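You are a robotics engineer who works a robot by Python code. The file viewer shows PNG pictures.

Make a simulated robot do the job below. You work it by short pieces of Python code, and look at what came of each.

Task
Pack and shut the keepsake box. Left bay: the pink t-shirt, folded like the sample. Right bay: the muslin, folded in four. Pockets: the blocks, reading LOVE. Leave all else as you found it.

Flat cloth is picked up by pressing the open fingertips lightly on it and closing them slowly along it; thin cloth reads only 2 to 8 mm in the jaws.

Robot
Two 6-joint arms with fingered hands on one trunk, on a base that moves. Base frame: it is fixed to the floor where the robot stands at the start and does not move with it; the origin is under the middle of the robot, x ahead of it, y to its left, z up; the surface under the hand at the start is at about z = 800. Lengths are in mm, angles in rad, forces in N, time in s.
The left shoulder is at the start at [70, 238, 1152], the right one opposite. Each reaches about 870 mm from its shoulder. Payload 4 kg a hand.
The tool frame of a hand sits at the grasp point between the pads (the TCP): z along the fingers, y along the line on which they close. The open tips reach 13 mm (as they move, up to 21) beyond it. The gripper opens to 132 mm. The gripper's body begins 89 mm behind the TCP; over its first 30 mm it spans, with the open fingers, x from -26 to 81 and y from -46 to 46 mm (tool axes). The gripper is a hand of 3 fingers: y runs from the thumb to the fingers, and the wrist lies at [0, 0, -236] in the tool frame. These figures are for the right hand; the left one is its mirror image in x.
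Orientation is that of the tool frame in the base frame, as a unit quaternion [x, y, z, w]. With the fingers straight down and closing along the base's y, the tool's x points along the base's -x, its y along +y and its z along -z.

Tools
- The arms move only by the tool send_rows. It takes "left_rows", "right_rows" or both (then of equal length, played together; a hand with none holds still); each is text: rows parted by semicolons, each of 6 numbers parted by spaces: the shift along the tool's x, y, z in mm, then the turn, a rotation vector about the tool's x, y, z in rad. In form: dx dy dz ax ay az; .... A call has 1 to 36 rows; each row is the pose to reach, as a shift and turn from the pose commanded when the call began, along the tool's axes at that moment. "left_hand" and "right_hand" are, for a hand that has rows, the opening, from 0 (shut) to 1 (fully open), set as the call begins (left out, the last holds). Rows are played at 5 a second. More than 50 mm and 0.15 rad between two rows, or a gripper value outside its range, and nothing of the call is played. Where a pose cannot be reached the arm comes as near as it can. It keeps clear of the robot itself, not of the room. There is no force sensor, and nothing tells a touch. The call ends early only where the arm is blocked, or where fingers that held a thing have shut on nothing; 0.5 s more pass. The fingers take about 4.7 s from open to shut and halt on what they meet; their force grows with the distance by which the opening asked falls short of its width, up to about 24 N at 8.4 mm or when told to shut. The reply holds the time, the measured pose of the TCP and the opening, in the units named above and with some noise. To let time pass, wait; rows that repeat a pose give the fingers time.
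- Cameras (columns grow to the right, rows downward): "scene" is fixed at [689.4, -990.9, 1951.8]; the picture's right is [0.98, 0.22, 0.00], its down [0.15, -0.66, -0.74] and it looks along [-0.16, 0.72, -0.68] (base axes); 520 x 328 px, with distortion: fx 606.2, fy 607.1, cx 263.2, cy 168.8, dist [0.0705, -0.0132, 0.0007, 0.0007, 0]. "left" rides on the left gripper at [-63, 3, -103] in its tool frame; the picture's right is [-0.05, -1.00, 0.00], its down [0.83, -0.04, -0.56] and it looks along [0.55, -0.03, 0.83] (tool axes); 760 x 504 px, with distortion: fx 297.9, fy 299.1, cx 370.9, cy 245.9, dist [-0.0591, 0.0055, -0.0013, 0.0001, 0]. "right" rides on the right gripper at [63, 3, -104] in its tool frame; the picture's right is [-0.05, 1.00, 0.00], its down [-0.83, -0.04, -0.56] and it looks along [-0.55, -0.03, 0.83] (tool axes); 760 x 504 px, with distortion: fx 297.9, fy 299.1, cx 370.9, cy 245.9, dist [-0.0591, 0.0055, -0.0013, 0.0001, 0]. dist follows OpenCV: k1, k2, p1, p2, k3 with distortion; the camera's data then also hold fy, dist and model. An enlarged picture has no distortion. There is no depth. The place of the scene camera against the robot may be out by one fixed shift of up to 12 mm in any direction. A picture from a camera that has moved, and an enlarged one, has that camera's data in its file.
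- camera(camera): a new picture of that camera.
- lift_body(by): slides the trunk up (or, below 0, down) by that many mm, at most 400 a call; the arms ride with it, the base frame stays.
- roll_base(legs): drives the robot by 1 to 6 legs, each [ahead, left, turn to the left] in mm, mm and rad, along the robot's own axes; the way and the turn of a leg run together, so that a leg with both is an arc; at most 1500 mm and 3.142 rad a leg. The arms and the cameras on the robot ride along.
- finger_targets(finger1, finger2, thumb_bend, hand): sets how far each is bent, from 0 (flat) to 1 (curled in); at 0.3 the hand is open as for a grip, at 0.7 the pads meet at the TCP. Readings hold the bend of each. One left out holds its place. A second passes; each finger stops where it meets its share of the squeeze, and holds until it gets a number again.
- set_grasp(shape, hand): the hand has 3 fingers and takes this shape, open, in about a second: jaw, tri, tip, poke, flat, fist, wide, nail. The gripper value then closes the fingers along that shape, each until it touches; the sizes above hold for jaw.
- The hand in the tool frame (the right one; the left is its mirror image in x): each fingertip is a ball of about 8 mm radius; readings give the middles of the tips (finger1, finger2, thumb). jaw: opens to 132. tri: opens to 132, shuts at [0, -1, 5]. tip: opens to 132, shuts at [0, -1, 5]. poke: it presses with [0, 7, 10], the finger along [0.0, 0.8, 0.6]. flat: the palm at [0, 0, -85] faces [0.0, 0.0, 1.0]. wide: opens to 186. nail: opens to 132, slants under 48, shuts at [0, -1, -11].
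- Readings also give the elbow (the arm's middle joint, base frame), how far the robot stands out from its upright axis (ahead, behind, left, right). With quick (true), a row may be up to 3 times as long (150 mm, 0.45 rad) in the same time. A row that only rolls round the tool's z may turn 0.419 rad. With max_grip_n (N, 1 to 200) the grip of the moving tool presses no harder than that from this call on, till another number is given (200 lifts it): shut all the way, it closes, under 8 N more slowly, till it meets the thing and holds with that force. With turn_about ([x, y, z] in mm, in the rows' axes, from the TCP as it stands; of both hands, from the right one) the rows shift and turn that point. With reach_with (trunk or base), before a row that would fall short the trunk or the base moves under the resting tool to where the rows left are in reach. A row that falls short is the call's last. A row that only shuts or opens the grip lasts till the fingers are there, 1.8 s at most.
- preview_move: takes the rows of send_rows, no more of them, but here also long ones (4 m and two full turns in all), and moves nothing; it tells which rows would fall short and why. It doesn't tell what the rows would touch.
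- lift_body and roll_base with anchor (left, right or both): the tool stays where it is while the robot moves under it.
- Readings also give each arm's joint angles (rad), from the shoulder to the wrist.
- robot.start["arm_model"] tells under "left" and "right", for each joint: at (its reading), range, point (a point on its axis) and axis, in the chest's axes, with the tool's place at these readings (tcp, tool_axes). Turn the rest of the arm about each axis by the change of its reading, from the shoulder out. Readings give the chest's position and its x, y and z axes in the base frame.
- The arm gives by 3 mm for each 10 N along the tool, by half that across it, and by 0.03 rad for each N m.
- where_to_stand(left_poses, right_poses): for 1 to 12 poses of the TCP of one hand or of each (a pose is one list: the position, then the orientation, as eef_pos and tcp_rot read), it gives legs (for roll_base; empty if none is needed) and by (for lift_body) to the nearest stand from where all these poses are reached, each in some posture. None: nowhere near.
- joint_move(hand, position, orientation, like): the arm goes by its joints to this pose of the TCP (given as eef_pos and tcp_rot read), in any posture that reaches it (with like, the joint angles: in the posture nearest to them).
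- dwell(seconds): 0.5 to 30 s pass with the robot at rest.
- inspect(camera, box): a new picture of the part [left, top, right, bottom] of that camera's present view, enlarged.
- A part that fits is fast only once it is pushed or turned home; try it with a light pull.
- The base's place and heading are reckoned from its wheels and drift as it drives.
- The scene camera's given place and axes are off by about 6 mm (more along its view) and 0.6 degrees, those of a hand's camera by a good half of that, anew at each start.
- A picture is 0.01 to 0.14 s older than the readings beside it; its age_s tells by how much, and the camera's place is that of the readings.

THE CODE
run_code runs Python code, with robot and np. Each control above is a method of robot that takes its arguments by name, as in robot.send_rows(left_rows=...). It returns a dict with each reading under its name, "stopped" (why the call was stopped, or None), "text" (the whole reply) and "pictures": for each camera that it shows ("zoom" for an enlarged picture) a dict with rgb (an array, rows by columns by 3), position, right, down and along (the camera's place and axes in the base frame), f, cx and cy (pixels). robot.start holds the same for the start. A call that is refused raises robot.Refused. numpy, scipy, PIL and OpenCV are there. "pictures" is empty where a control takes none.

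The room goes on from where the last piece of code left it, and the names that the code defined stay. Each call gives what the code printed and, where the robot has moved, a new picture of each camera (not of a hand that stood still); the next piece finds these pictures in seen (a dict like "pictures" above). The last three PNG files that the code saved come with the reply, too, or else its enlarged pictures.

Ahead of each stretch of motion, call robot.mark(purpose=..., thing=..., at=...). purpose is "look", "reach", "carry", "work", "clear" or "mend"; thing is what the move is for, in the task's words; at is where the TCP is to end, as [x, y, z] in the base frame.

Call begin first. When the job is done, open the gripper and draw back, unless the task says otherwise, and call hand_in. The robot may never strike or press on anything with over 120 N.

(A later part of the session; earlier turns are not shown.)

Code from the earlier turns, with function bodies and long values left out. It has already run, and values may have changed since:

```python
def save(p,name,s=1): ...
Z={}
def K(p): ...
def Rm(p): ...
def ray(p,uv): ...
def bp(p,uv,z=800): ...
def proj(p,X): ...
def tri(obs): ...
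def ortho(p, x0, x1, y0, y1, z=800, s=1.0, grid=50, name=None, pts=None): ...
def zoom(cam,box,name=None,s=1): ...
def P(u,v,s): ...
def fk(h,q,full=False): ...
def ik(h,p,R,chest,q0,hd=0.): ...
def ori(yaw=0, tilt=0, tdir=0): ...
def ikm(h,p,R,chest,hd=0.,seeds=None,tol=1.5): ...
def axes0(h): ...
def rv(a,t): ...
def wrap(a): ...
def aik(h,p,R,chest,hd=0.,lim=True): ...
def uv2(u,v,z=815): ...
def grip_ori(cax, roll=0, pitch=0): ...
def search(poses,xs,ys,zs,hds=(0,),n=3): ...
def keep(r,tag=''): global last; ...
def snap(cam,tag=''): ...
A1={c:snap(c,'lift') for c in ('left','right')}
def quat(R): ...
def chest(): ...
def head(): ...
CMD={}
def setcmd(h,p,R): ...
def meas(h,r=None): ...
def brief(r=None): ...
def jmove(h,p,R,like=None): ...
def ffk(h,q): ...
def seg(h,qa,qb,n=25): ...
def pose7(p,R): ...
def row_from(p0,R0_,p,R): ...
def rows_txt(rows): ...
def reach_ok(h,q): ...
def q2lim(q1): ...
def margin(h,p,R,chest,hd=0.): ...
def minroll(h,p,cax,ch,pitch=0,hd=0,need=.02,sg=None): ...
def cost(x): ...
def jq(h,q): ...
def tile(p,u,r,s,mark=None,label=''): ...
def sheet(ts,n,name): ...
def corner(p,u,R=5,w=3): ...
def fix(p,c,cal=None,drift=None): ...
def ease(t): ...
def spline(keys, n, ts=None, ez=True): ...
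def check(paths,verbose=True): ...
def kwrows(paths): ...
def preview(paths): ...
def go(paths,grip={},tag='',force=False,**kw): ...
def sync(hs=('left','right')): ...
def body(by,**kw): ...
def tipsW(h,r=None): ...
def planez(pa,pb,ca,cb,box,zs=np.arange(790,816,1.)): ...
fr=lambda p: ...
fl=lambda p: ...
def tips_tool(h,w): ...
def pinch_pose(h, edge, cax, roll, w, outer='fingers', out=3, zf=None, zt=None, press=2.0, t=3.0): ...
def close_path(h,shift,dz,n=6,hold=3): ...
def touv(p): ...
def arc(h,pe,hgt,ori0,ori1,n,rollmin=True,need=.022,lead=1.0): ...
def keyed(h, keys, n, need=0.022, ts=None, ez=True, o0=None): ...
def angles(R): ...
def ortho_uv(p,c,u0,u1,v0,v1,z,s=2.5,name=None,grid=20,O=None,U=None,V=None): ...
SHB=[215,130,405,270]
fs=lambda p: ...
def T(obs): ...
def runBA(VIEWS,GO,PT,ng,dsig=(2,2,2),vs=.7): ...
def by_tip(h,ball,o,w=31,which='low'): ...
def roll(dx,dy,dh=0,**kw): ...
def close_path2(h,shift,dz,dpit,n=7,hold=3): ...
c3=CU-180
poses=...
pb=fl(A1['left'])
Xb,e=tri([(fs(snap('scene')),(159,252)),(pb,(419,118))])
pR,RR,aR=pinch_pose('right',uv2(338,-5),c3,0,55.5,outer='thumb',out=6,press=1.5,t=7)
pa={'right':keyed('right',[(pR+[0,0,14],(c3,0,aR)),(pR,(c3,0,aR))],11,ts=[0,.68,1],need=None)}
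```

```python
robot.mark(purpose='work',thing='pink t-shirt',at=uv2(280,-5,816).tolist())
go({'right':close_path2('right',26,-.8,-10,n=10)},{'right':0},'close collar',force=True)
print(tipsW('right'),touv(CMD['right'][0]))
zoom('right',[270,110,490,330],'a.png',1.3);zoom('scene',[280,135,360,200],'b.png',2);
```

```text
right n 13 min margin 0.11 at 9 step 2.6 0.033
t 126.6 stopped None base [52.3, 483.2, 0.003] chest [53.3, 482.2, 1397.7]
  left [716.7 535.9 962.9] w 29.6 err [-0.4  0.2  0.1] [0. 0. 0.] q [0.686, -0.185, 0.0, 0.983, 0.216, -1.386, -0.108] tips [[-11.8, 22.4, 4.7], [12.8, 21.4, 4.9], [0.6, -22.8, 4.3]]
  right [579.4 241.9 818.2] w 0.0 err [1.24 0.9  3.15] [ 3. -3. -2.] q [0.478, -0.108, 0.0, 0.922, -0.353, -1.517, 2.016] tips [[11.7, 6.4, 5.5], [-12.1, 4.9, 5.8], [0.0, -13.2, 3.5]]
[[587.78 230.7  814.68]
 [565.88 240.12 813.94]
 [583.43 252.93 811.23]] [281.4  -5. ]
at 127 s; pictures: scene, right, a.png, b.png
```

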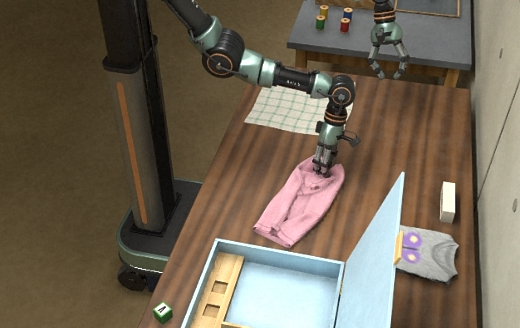

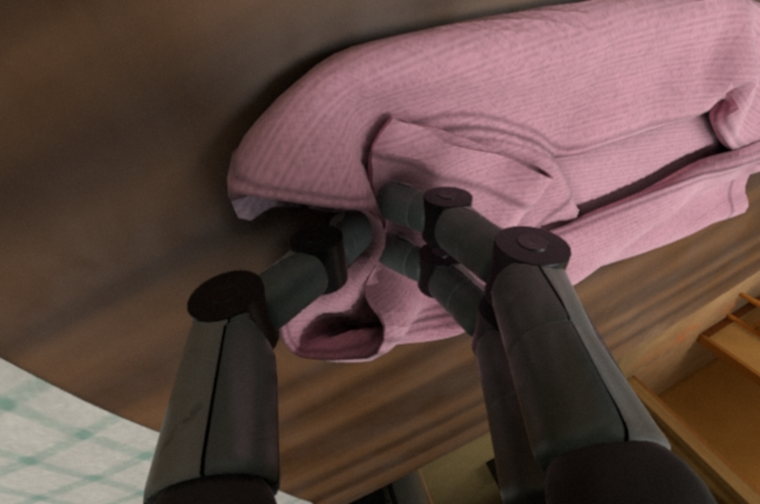

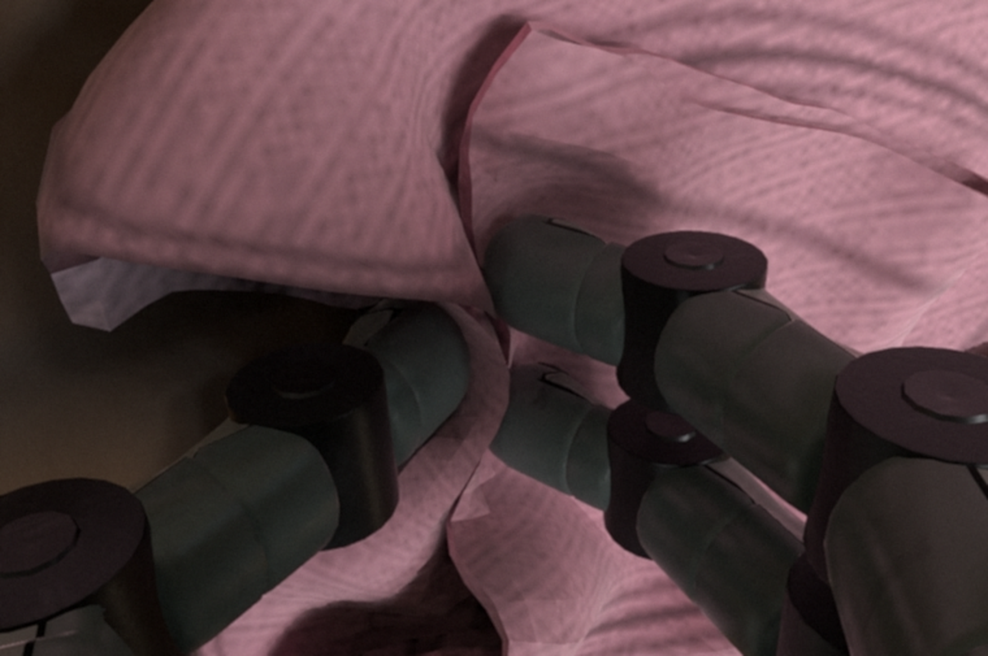

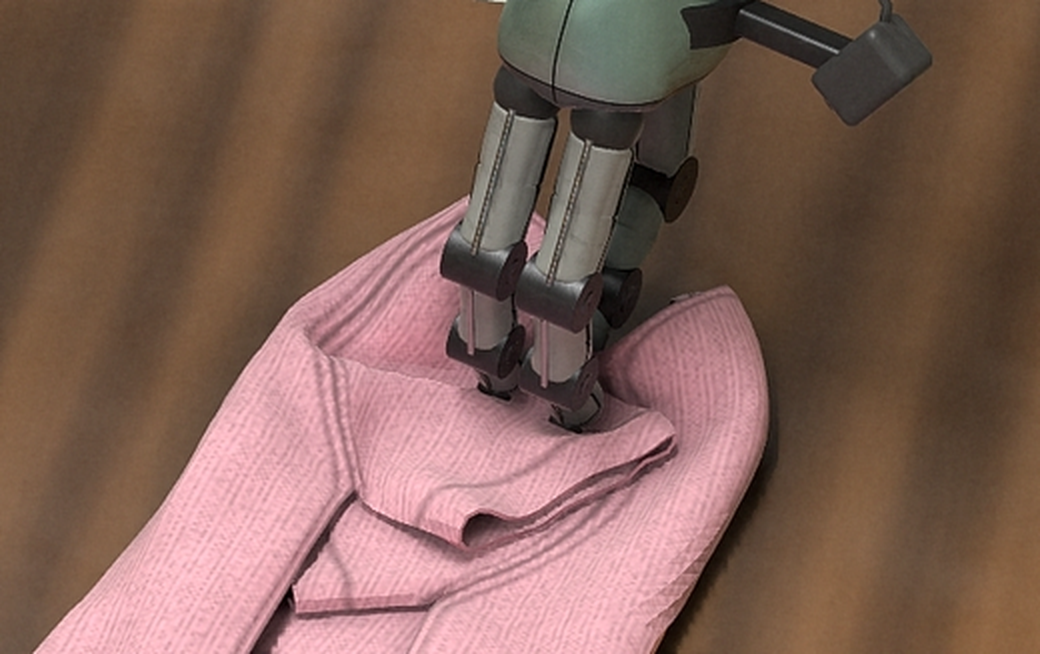

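```python
pa={'right':keyed('right',[(uv2(262,-5,862),(c3,0,-8)),(uv2(215,-4,897),(c3,0,4)),(uv2(165,-3,902),(c3,0,14))],14,ts=[0,.35,.7,1],need=None)}
robot.mark(purpose='work',thing='pink t-shirt',at=uv2(90,0,850).tolist())
go(pa,tag='fold3 up')
zoom('scene',[240,140,360,255],'b.png',2);ortho_uv(snap('right'),'right',-40,300,-110,110,808,3,name='a.png');
```

```text
right n 14 min margin 0.112 at 0 step 17.4 0.06
t 130.4 stopped None base [52.3, 483.2, 0.003] chest [53.7, 480.5, 1397.6]
  left [717.  534.8 963. ] w 29.6 err [-0.1 -0.9  0.2] [ 3. -0.  0.] q [0.684, -0.185, 0.0, 0.984, 0.216, -1.386, -0.108] tips [[-11.8, 22.4, 4.7], [12.8, 21.4, 4.9], [0.6, -22.8, 4.3]]
  right [541.  131.2 901.7] w 0.0 err [ 0.55  0.33 -0.3 ] [-2. -2.  1.] q [0.185, 0.461, 0.0, 1.503, 0.686, -1.611, 1.906] tips [[12.1, 3.8, 4.7], [-11.9, 4.6, 5.3], [0.8, -12.6, 5.6]]
at 131 s; pictures: scene, right, b.png, a.png
```

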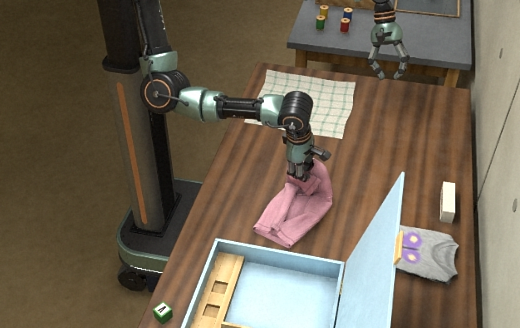

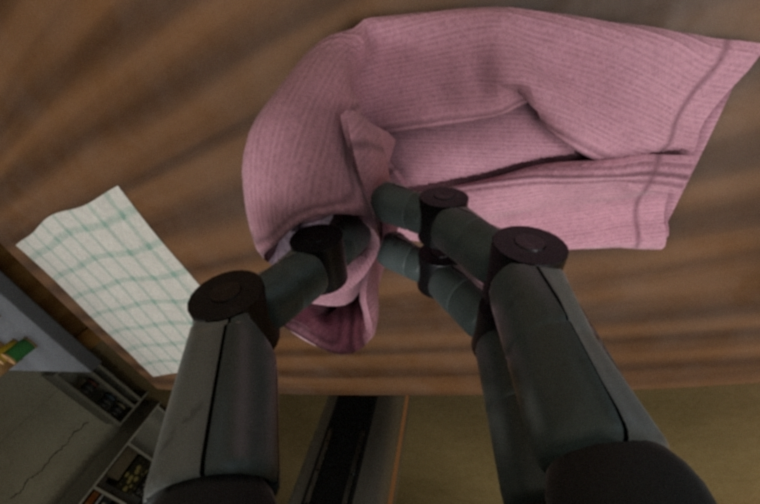

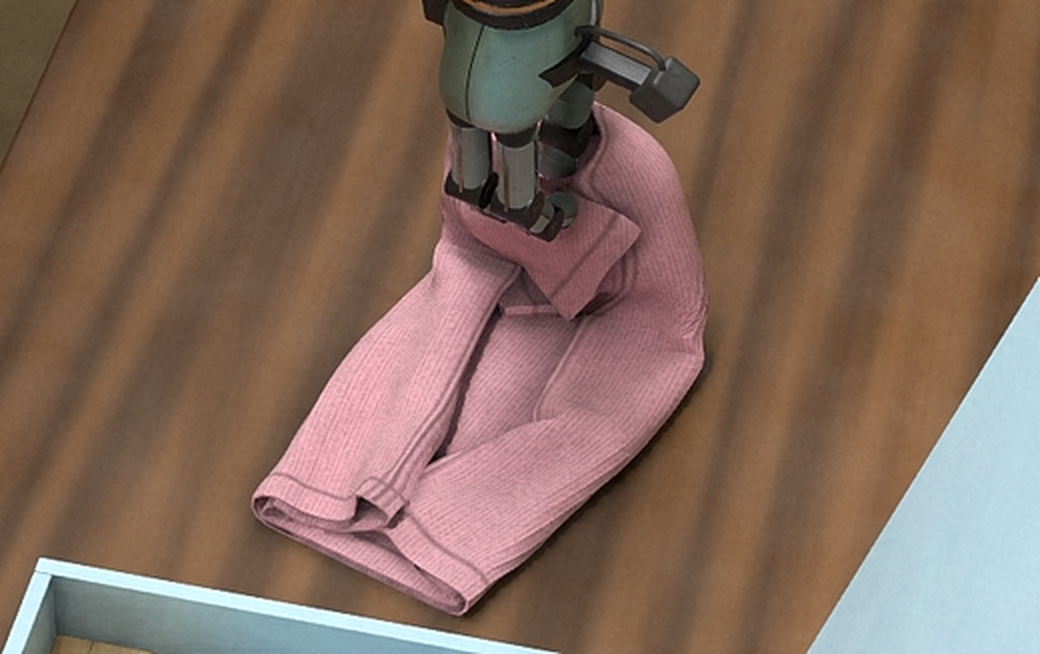

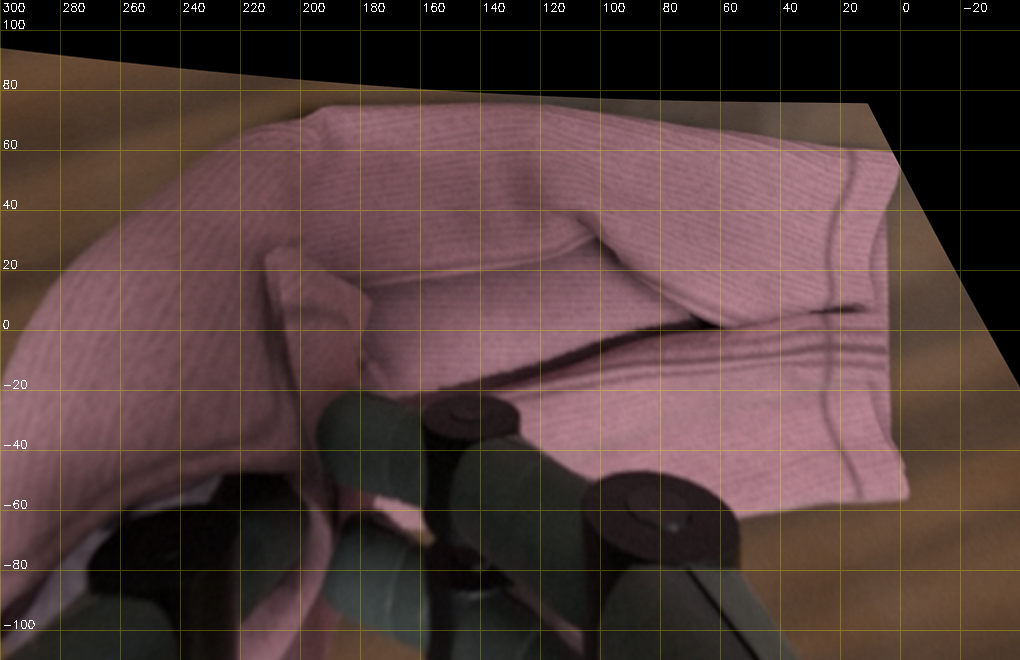

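```python
pa={'right':keyed('right',[(uv2(115,-1,888),(c3,0,28)),(uv2(70,0,856),(c3,0,40))],11,ts=[0,.5,1],need=None)}
go(pa,tag='fold3 down')
zoom('scene',[240,150,350,255],'b.png',2);ortho_uv(snap('right'),'right',-40,300,-110,110,815,3,name='a.png');
ortho_uv(zoom('scene',SHB),'scene',-40,300,-110,110,815,3,name='c.png');
```

```text
right n 11 min margin 0.155 at 10 step 12.6 0.056
t 133.1 stopped None base [52.3, 483.2, 0.003] chest [53.9, 479.9, 1397.6]
  left [717.1 534.7 962.7] w 29.6 err [ 0.  -1.  -0.1] [ 3. -0.  0.] q [0.686, -0.185, 0.0, 0.983, 0.218, -1.386, -0.108] tips [[-11.8, 22.4, 4.7], [12.8, 21.4, 4.9], [0.6, -22.8, 4.3]]
  right [512.1  41.3 854.9] w 0.0 err [ 1.14  0.79 -1.1 ] [ 2. -3.  2.] q [0.215, 0.684, 0.0, 0.873, 1.422, -1.377, 1.279] tips [[12.1, 2.6, 5.0], [-11.6, 4.5, 3.9], [-0.3, -12.9, 5.2]]
at 133 s; pictures: scene, right, b.png, a.png, c.png
```

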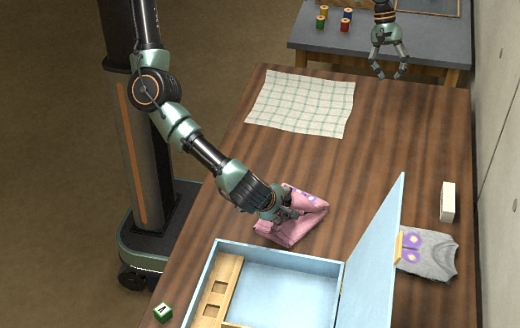

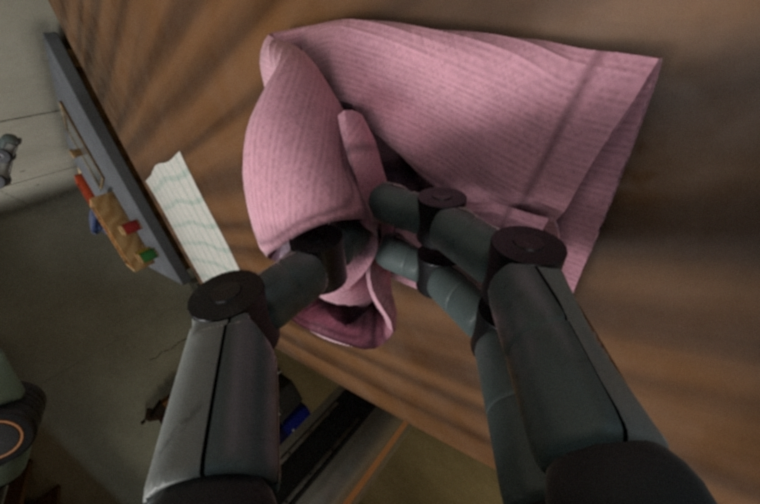

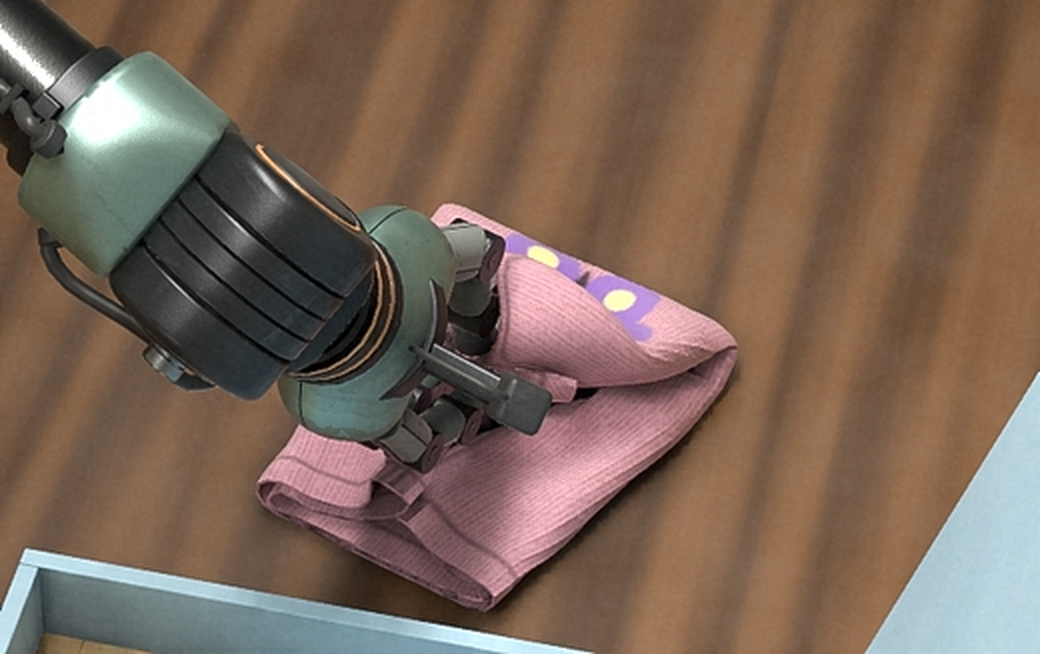

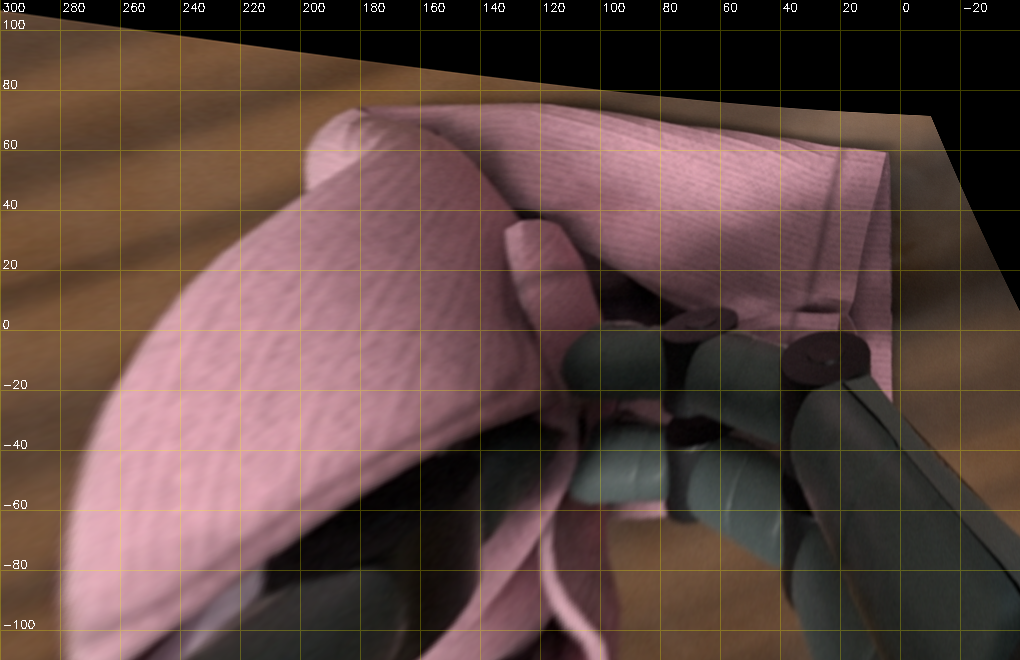

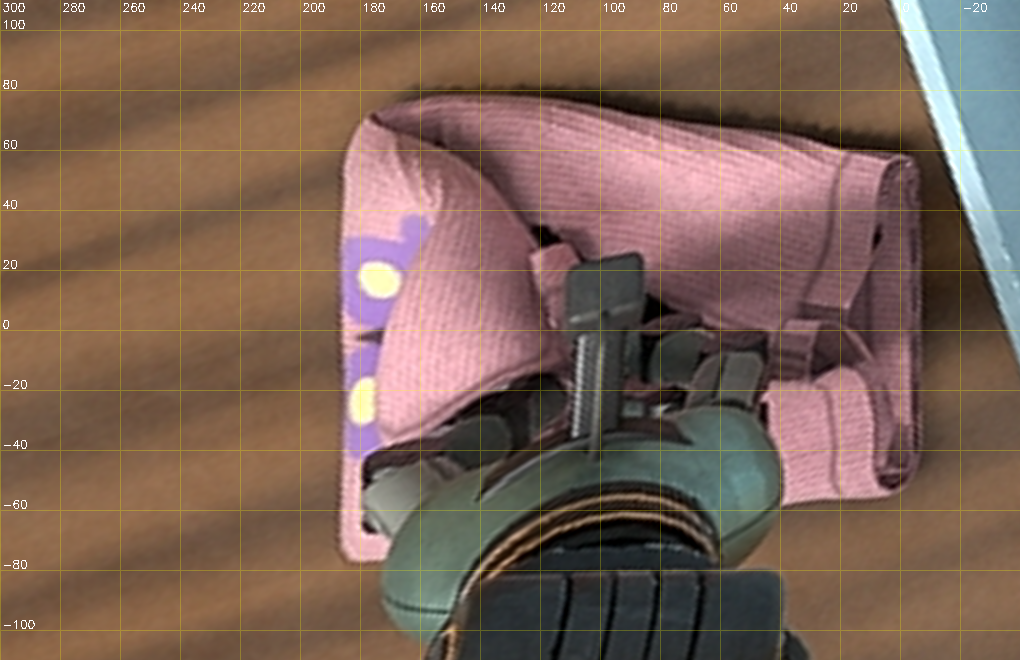

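```python
pa={'right':keyed('right',[(uv2(54,0,851),(c3,0,42))],3,need=None,ez=False)}
go(pa,tag='fold3 adj')
pa={'right':keyed('right',[(uv2(48,0,858),(c3,0,36))],7,need=None,ez=False)}
robot.mark(purpose='clear',thing='pink t-shirt',at=uv2(48,0,858).tolist())
go(pa,{'right':34},tag='fold3 rel')
zoom('scene',[240,150,350,255],'b.png',2);zoom('right',[160,0,560,380],'a.png',1.3);
print([np.r_[touv(t),t[2]] for t in tipsW('right')])
```

```text
right n 3 min margin 0.111 at 2 step 5.6 0.012
t 134.2 stopped None base [52.3, 483.2, 0.003] chest [53.9, 480.0, 1397.6]
  left [717.  534.7 962.8] w 29.6 err [-0.1 -1.   0. ] [ 3. -0.  0.] q [0.684, -0.185, 0.0, 0.983, 0.218, -1.386, -0.108] tips [[-11.8, 22.4, 4.7], [12.8, 21.4, 4.9], [0.6, -22.8, 4.3]]
  right [506.5  26.  850.5] w 0.0 err [ 0.98  0.54 -0.5 ] [-2.  0.  0.] q [0.272, 0.689, 0.0, 0.73, 1.449, -1.405, 1.173] tips [[12.1, 2.6, 5.0], [-11.6, 4.5, 3.9], [-0.3, -12.9, 5.2]]
right n 7 min margin 0.12 at 0 step 1.3 0.015
t 136.1 stopped None base [52.3, 483.2, 0.003] chest [53.6, 480.0, 1397.6]
  left [716.9 534.8 962.9] w 29.6 err [-0.2 -0.9  0.1] [ 3. -0.  0.] q [0.686, -0.185, 0.0, 0.983, 0.218, -1.386, -0.108] tips [[-11.8, 22.4, 4.7], [12.8, 21.4, 4.9], [0.6, -22.8, 4.3]]
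  right [504.7  19.9 857.7] w 28.9 err [ 1.22  0.08 -0.3 ] [-3. -1.  2.] q [0.194, 0.717, 0.0, 0.913, 1.381, -1.372, 1.316] tips [[10.9, 20.4, 4.4], [-11.5, 20.1, 4.3], [-0.4, -20.4, 2.5]]
[array([ 34.55,  12.08, 842.21]), array([ 34.7 , -10.32, 842.41]), array([ 66.49,   0.66, 867.62])]
at 136 s; pictures: scene, right, b.png, a.png
```

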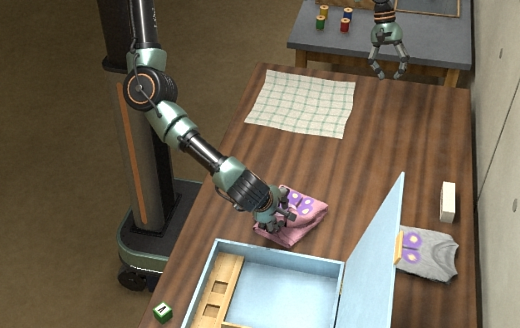

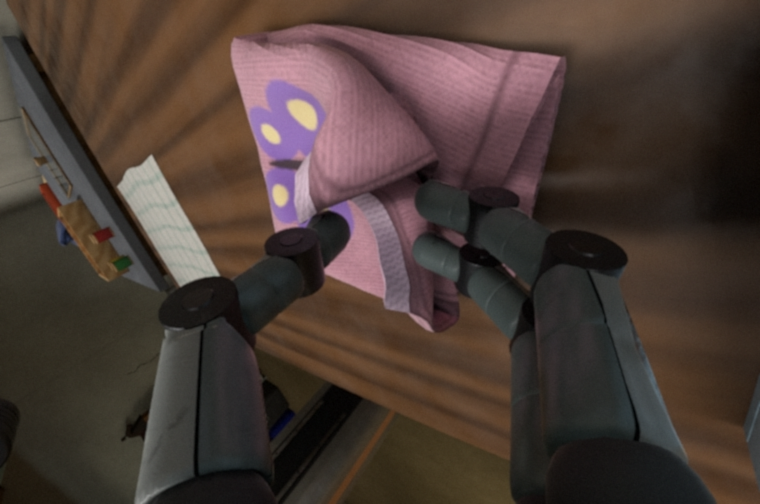

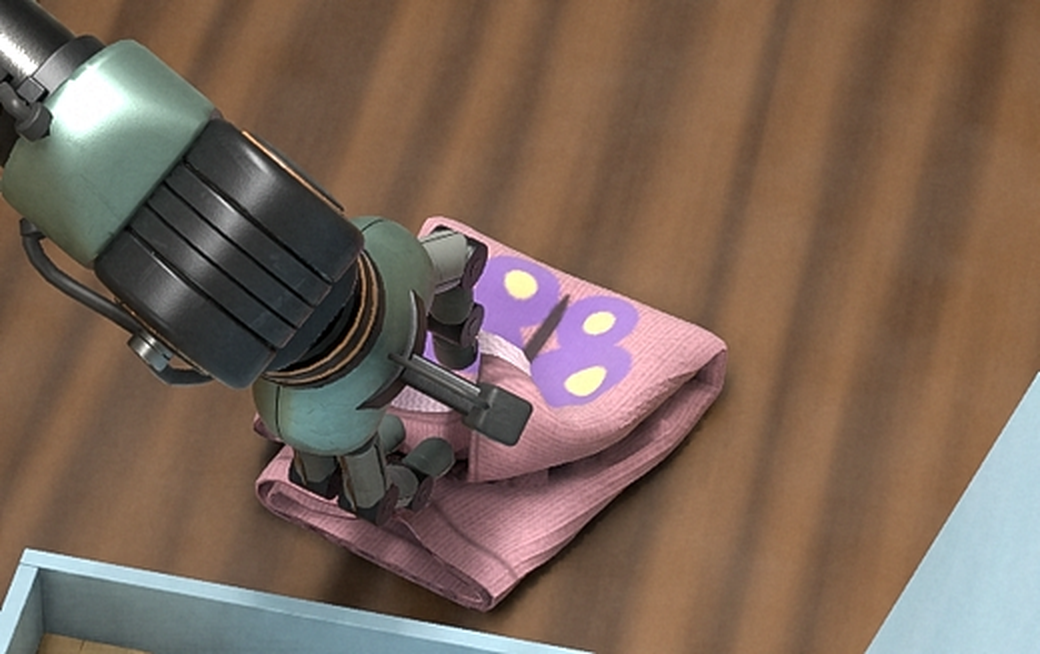

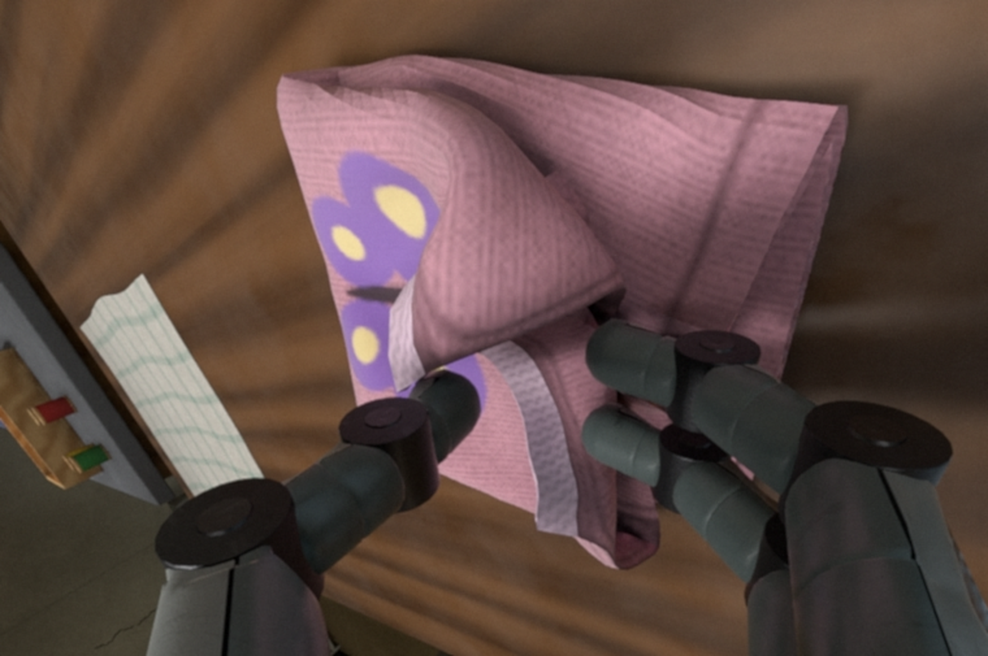

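```python
I1=zoom('scene',[270,185,335,235],'b.png',2);I2=zoom('right',[220,20,520,340],'a.png',1.3)
```

```text
at 136 s; pictures: b.png, a.png
```

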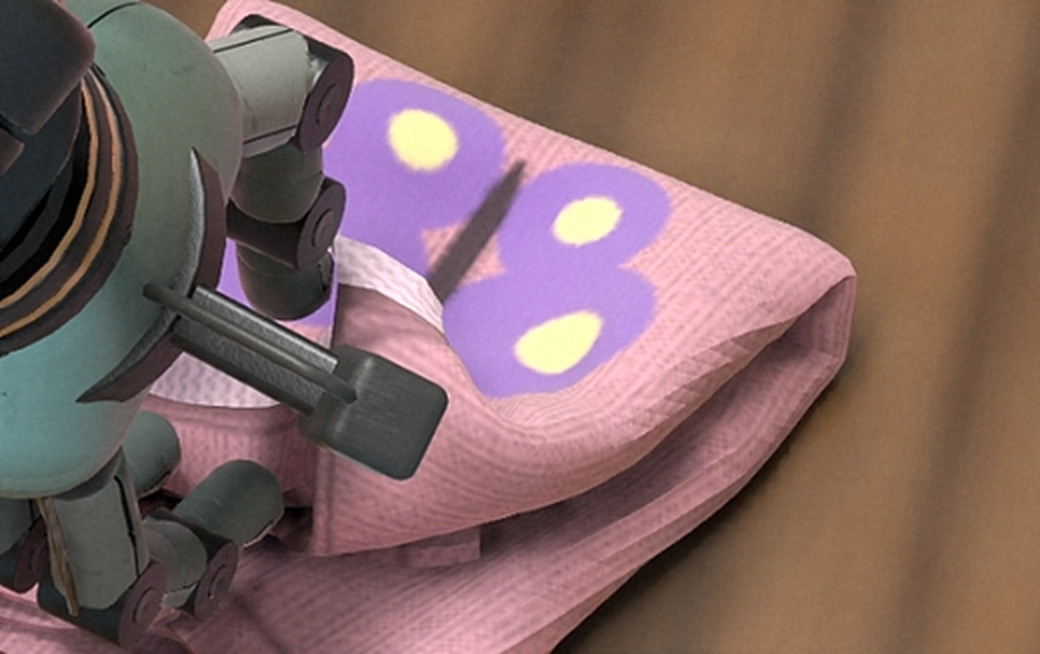

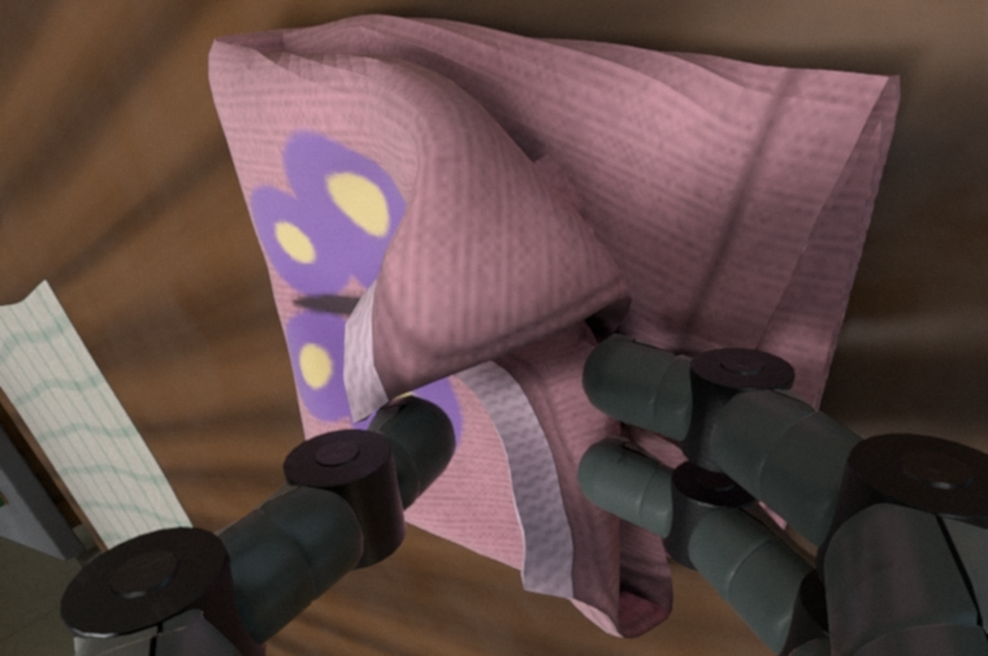

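```python
for n,a,b in (('horn tip',(336,236),(354,422)),('horn neck',(338,285),(388,398)),('horn base',(314,556),(630,299)),('spotBig',(558,343),(360,205)),('spotSmall',(587,220),(294,242)),('spotSmall2',(421,140),(316,367)),('body tip',(523,162),(295,302)),('corner',(856,276),(214,40))):
    print(n,T([(fs(I1),P(*a,2)),(fr(I2),P(*b,1.3))]))
for z in (835,845,855): print(z,[touv(bp(fr(I2),P(*q,1.3),z)) for q in ((524,587),(572,598),(620,637),(668,615),(450,376),(510,460))])
```

```text
horn tip (array([ 73.8,   6.4, 876.3]), array([0.8, 0.8]))
horn neck (array([ 66.2,  11.9, 872.9]), array([1.1, 1.1]))
horn base (array([ 39.4,  22.8, 827.8]), array([0.3, 0.3]))
spotBig (array([104.5,  38.6, 838.4]), array([0.3, 0.3]))
spotSmall (array([139.6,  25.5, 834.4]), array([0.2, 0.2]))
spotSmall2 (array([137.9, -11.4, 838.1]), array([0.4, 0.4]))
body tip (array([147.5,   6.5, 833.4]), array([0.3, 0.3]))
corner (array([161.8,  73.9, 827.8]), array([0.8, 0.8]))
835 [array([ 63.81, -68.85]), array([ 47.07, -63.96]), array([ 31.52, -70.55]), array([ 19.36, -54.05]), array([85.09, -2.85]), array([ 66.86, -23.06])]
845 [array([ 56.78, -56.3 ]), array([ 41.63, -51.87]), array([ 27.55, -57.83]), array([ 16.54, -42.9 ]), array([76.04,  3.45]), array([ 59.54, -14.84])]
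855 [array([ 49.75, -43.74]), array([ 36.19, -39.78]), array([ 23.58, -45.12]), array([ 13.73, -31.75]), array([67.  ,  9.75]), array([52.23, -6.63])]
at 136 s; pictures: none, as the robot has not moved
```

```python
kr=[by_tip('right',uv2(78,8,860),(c3,0,16),30,'thumb'),by_tip('right',uv2(66,28,860),(c3+6,0,-4),30,'thumb'),by_tip('right',uv2(36,42,856),(c3+8,0,-18),30,'thumb'),by_tip('right',uv2(6,46,853),(c3+8,0,-24),30,'thumb')]
pa={'right':keyed('right',kr,18,ts=[0,.25,.5,.75,1],need=None)}
print([ (p+R@np.array([0,55,-60])).round() for p,R in pa['right'][-2:]])
robot.mark(purpose='work',thing='pink t-shirt',at=kr[-1][0].tolist())
go(pa,tag='brush collar far')
I1=zoom('scene',[245,180,335,255],'b.png',2);ortho_uv(snap('right'),'right',-60,220,-110,110,832,3,name='a.png');
```

```text
[array([524., -78., 944.]), array([523., -81., 944.])]
right n 18 min margin 0.181 at 0 step 9.7 0.112
t 140.3 stopped None base [52.3, 483.2, 0.003] chest [53.9, 480.4, 1397.6]
  left [716.9 534.7 962.9] w 29.6 err [-0.2 -1.   0.1] [ 3. -0.  0.] q [0.684, -0.185, 0.0, 0.984, 0.216, -1.386, -0.108] tips [[-11.8, 22.4, 4.7], [12.8, 21.4, 4.9], [0.6, -22.8, 4.3]]
  right [528.8 -55.4 865.8] w 34.3 err [ 0.61  0.19 -0.91] [ 1. -1.  1.] q [0.318, 0.445, 0.0, 1.148, 0.003, -1.518, 1.625] tips [[12.5, 24.9, 4.4], [-12.4, 25.1, 5.1], [-0.1, -25.6, 4.1]]
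at 140 s; pictures: scene, right, b.png, a.png
```

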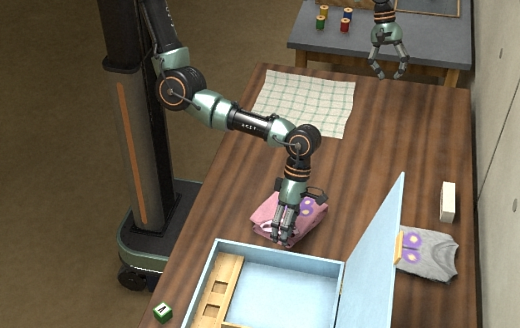

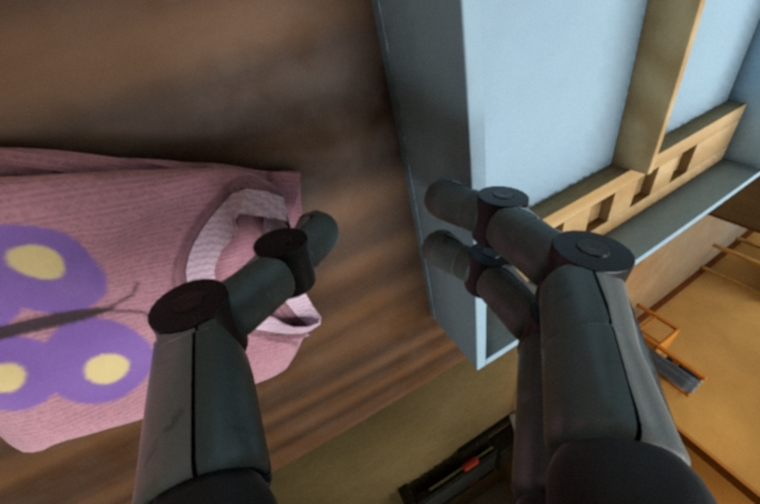

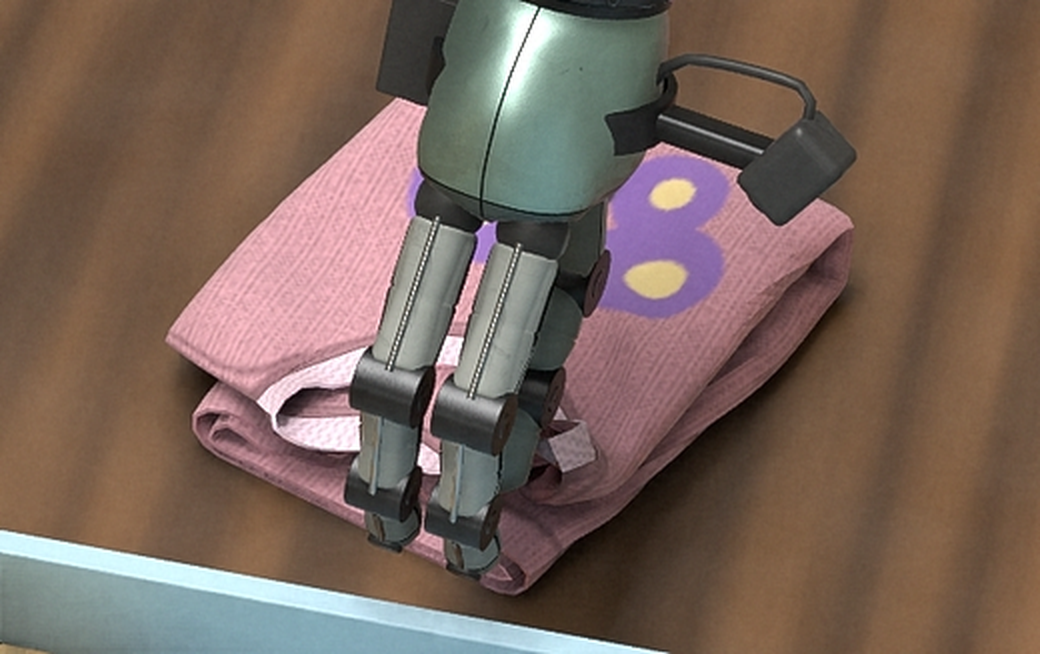

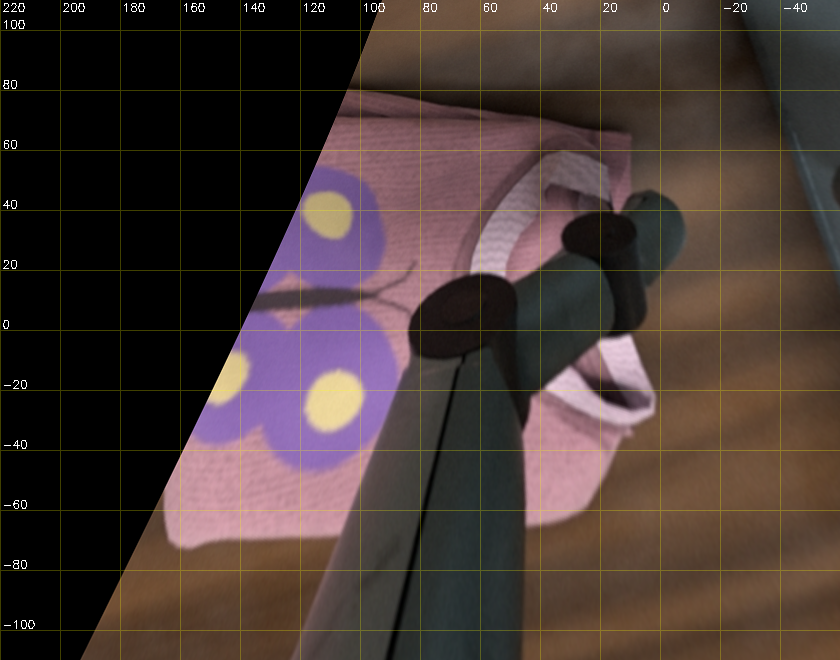

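```python
pa={'right':keyed('right',[(uv2(5,38,895),(c3+6,0,-20)),(uv2(150,3,905),(c3,0,-12))],14,ts=[0,.3,1],need=None)}
robot.mark(purpose='reach',thing='pink t-shirt',at=uv2(150,3,905).tolist())
go(pa,{'right':60},tag='pre packet')
I1=zoom('scene',[245,180,335,255],'b.png',2);ortho_uv(snap('right'),'right',-30,230,-110,110,828,3,name='a.png');
ortho_uv(I1,'scene',-30,230,-110,110,828,3,name='c.png');
```

```text
right n 14 min margin 0.19 at 13 step 20.5 0.024
t 143.7 stopped None base [52.3, 483.2, 0.003] chest [54.1, 480.9, 1397.6]
  left [717.  535.1 962.8] w 29.6 err [-0.1 -0.6  0. ] [ 3. -0.  0.] q [0.684, -0.187, 0.0, 0.984, 0.216, -1.386, -0.108] tips [[-11.8, 22.4, 4.7], [12.8, 21.4, 4.9], [0.6, -22.8, 4.3]]
  right [541.8 115.4 905. ] w 59.7 err [0.81 0.68 0.  ] [-2.  4. -1.] q [0.298, 0.215, 0.0, 1.457, 0.002, -1.824, 1.852] tips [[12.2, 38.2, 5.1], [-11.8, 38.0, 4.8], [0.5, -39.0, 3.7]]
at 144 s; pictures: scene, right, b.png, a.png, c.png
```

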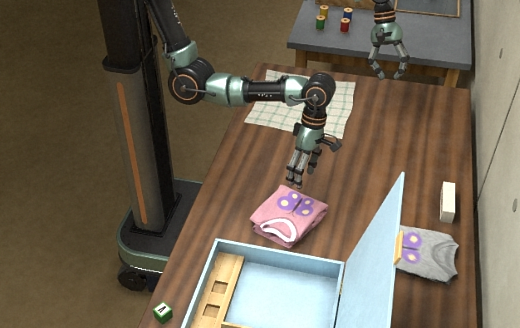

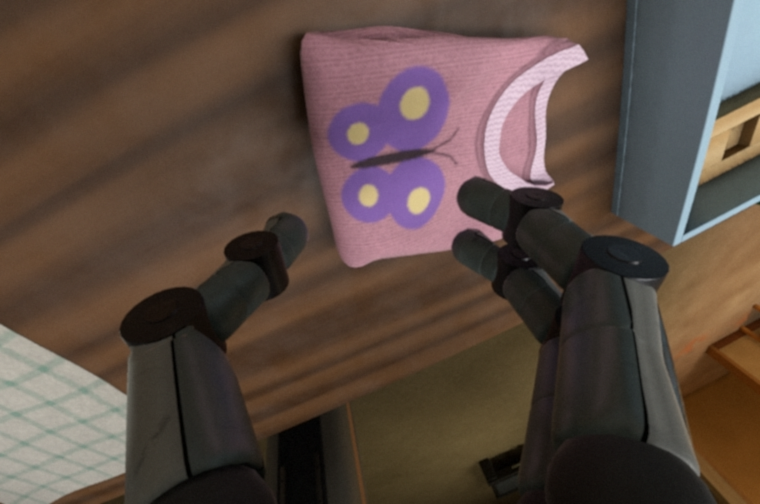

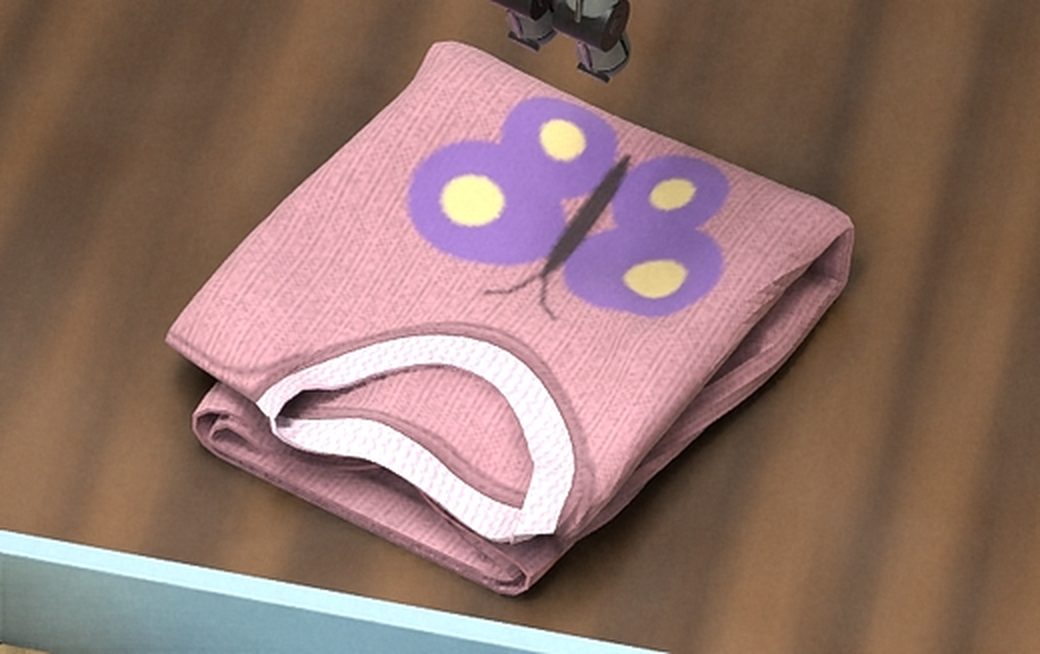

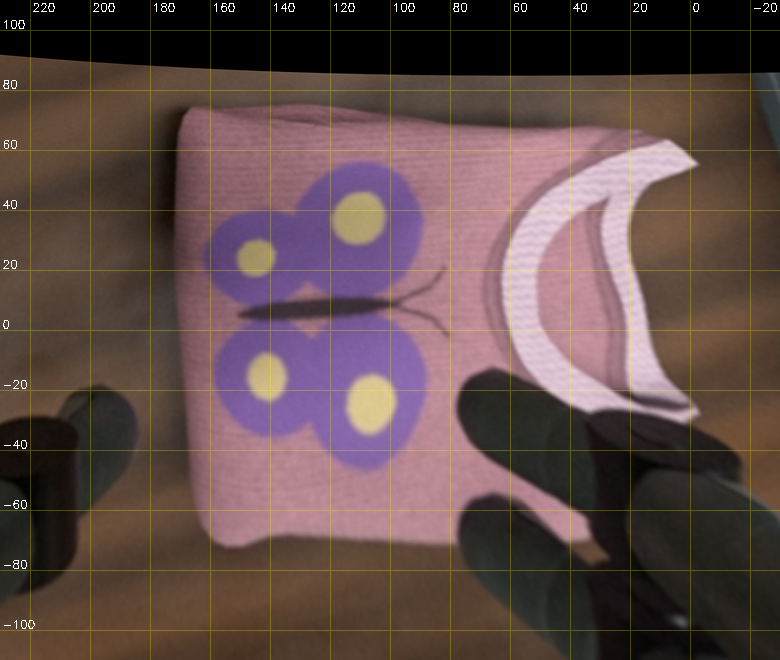

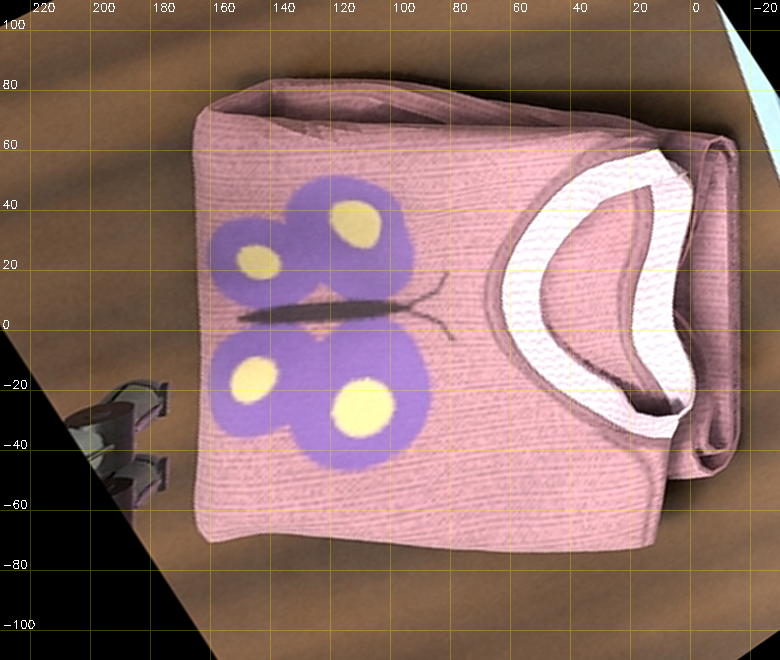

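```python
def toolpt(p,c,h,uv,x,r):
    q=fix(p,c); v=ray(q,uv)[0]; pt,R=meas(h,r); o_=R.T@(q['position']-pt); d=R.T@v
    return o_+d*(x-o_[0])/d[0]
pr=snap('right')
print('w60 thumb',[toolpt(pr,'right','right',u,x,last) for u,x in (((252,245),10),((162,315),11))],'finger',[toolpt(pr,'right','right',u,x,last) for u,x in (((536,199),22),((624,257),23))])
print('w31 thumb',[toolpt(pr,'right','right',u,x,last) for u,x in (((284,244),10),((190,302),11))],'finger',[toolpt(pr,'right','right',u,x,last) for u,x in (((498,197),22),((589,251),23))])
print('w0 thumb',[toolpt(pr,'right','right',u,x,last) for u,x in (((318,238),10),((226,295),11))],'finger',[toolpt(pr,'right','right',u,x,last) for u,x in (((446,198),22),((531,245),23))])
# box, from the start pictures
for nm,uv_ in (('rim',[(97,141),(998,88),(135,627)]),):
    print(nm,[bp(fr(Z['box']),P(*u,1.5),864.5) for u in uv_])
print('rail',bp(fr(Z['box']),P(841,233,1.5),822),bp(fr(Z['box']),P(126,270,1.5),822))
print('divider',bp(fr(Z['box']),P(492,260,1.5),842),bp(fr(Z['box']),P(427,583,1.5),842))
print('floor',bp(fr(Z['box']),P(147,568,1.5),807),bp(fr(Z['box']),P(808,237,1.5),807))
```

```text
w60 thumb [array([ 10.  , -42.57, -20.15]), array([ 11.  , -55.09, -51.76])] finger [array([ 22.  ,  47.5 , -20.87]), array([ 23.  ,  52.37, -52.11])]
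w31 thumb [array([ 10.  , -31.6 , -20.48]), array([ 11.  , -49.85, -47.39])] finger [array([ 22.  ,  36.81, -18.36]), array([ 23.  ,  46.17, -49.32])]
w0 thumb [array([ 10.  , -20.67, -17.8 ]), array([ 11.  , -40.95, -45.15])] finger [array([ 22.  ,  20.99, -17.36]), array([ 23.  ,  34.5 , -45.93])]
rim [array([ 369.23, -504.65,  864.5 ]), array([370.27, -99.62, 864.5 ]), array([ 677.62, -506.64,  864.5 ])]
rail [ 443.56 -101.45  822.  ] [ 441.82 -497.21  822.  ]
divider [ 441.57 -299.92  842.  ] [ 668.16 -298.54  842.  ]
floor [ 671.89 -497.79  807.  ] [ 449.25 -105.73  807.  ]
at 144 s; pictures: none, as the robot has not moved
```

```python
def two_tip(h,fu,v,zf,zt,w,cax,roll=0):
    # fingers' middle at (fu,v,zf), thumb at height zt
    T_=tips_tool(h,w); f=T_[:2].mean(0); best=None
    for pit in np.arange(-60,60,.1):
        R=grip_ori(cax,roll,pit); e=abs((R@(f-T_[2]))[2]-(zf-zt))
        if best is None or e<best[0]: best=(e,pit,R)
    _,pit,R=best; return uv2(fu,v,zf)-R@f,(cax,roll,pit)
p0,o0=two_tip('right',129,1,824,808.3,36,c3); print(touv(p0),p0,o0,touv(p0+grip_ori(*o0)@tips_tool('right',36)[2]))
pa={'right':keyed('right',[(p0+[1.4,3.8,22],o0),(p0,o0)],11,ts=[0,.62,1],need=None)}
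robot.mark(purpose='reach',thing='pink t-shirt',at=p0.tolist())
go(pa,{'right':36},tag='touch packet')
print([np.r_[touv(t),t[2]] for t in tipsW('right')])
zoom('scene',[245,170,335,255],'b.png',2);
```

```text
[155.44   1.  ] [540.96 120.51 820.61] (np.float64(-109.88203997308655), 0, np.float64(-17.8999999999994)) [180.35   1.  ]
right n 11 min margin 0.206 at 0 step 11.5 0.022
t 146.2 stopped None base [52.3, 483.2, 0.003] chest [53.3, 481.9, 1397.7]
  left [716.5 535.7 962.9] w 29.6 err [-0.6  0.   0.1] [0. 0. 0.] q [0.684, -0.185, 0.0, 0.983, 0.216, -1.386, -0.108] tips [[-11.8, 22.4, 4.7], [12.8, 21.4, 4.9], [0.6, -22.8, 4.3]]
  right [542.4 122.4 822.2] w 35.5 err [1.44 1.89 1.59] [ 6. -5. -1.] q [0.333, 0.115, 0.0, 1.145, -0.182, -1.571, 1.885] tips [[12.0, 25.9, 5.2], [-11.5, 26.1, 5.3], [0.3, -25.6, 4.7]]
[array([131.43,  13.69, 825.06]), array([131.22,  -9.81, 824.96]), array([180.7 ,   2.06, 810.02])]
at 147 s; pictures: scene, right, b.png
```

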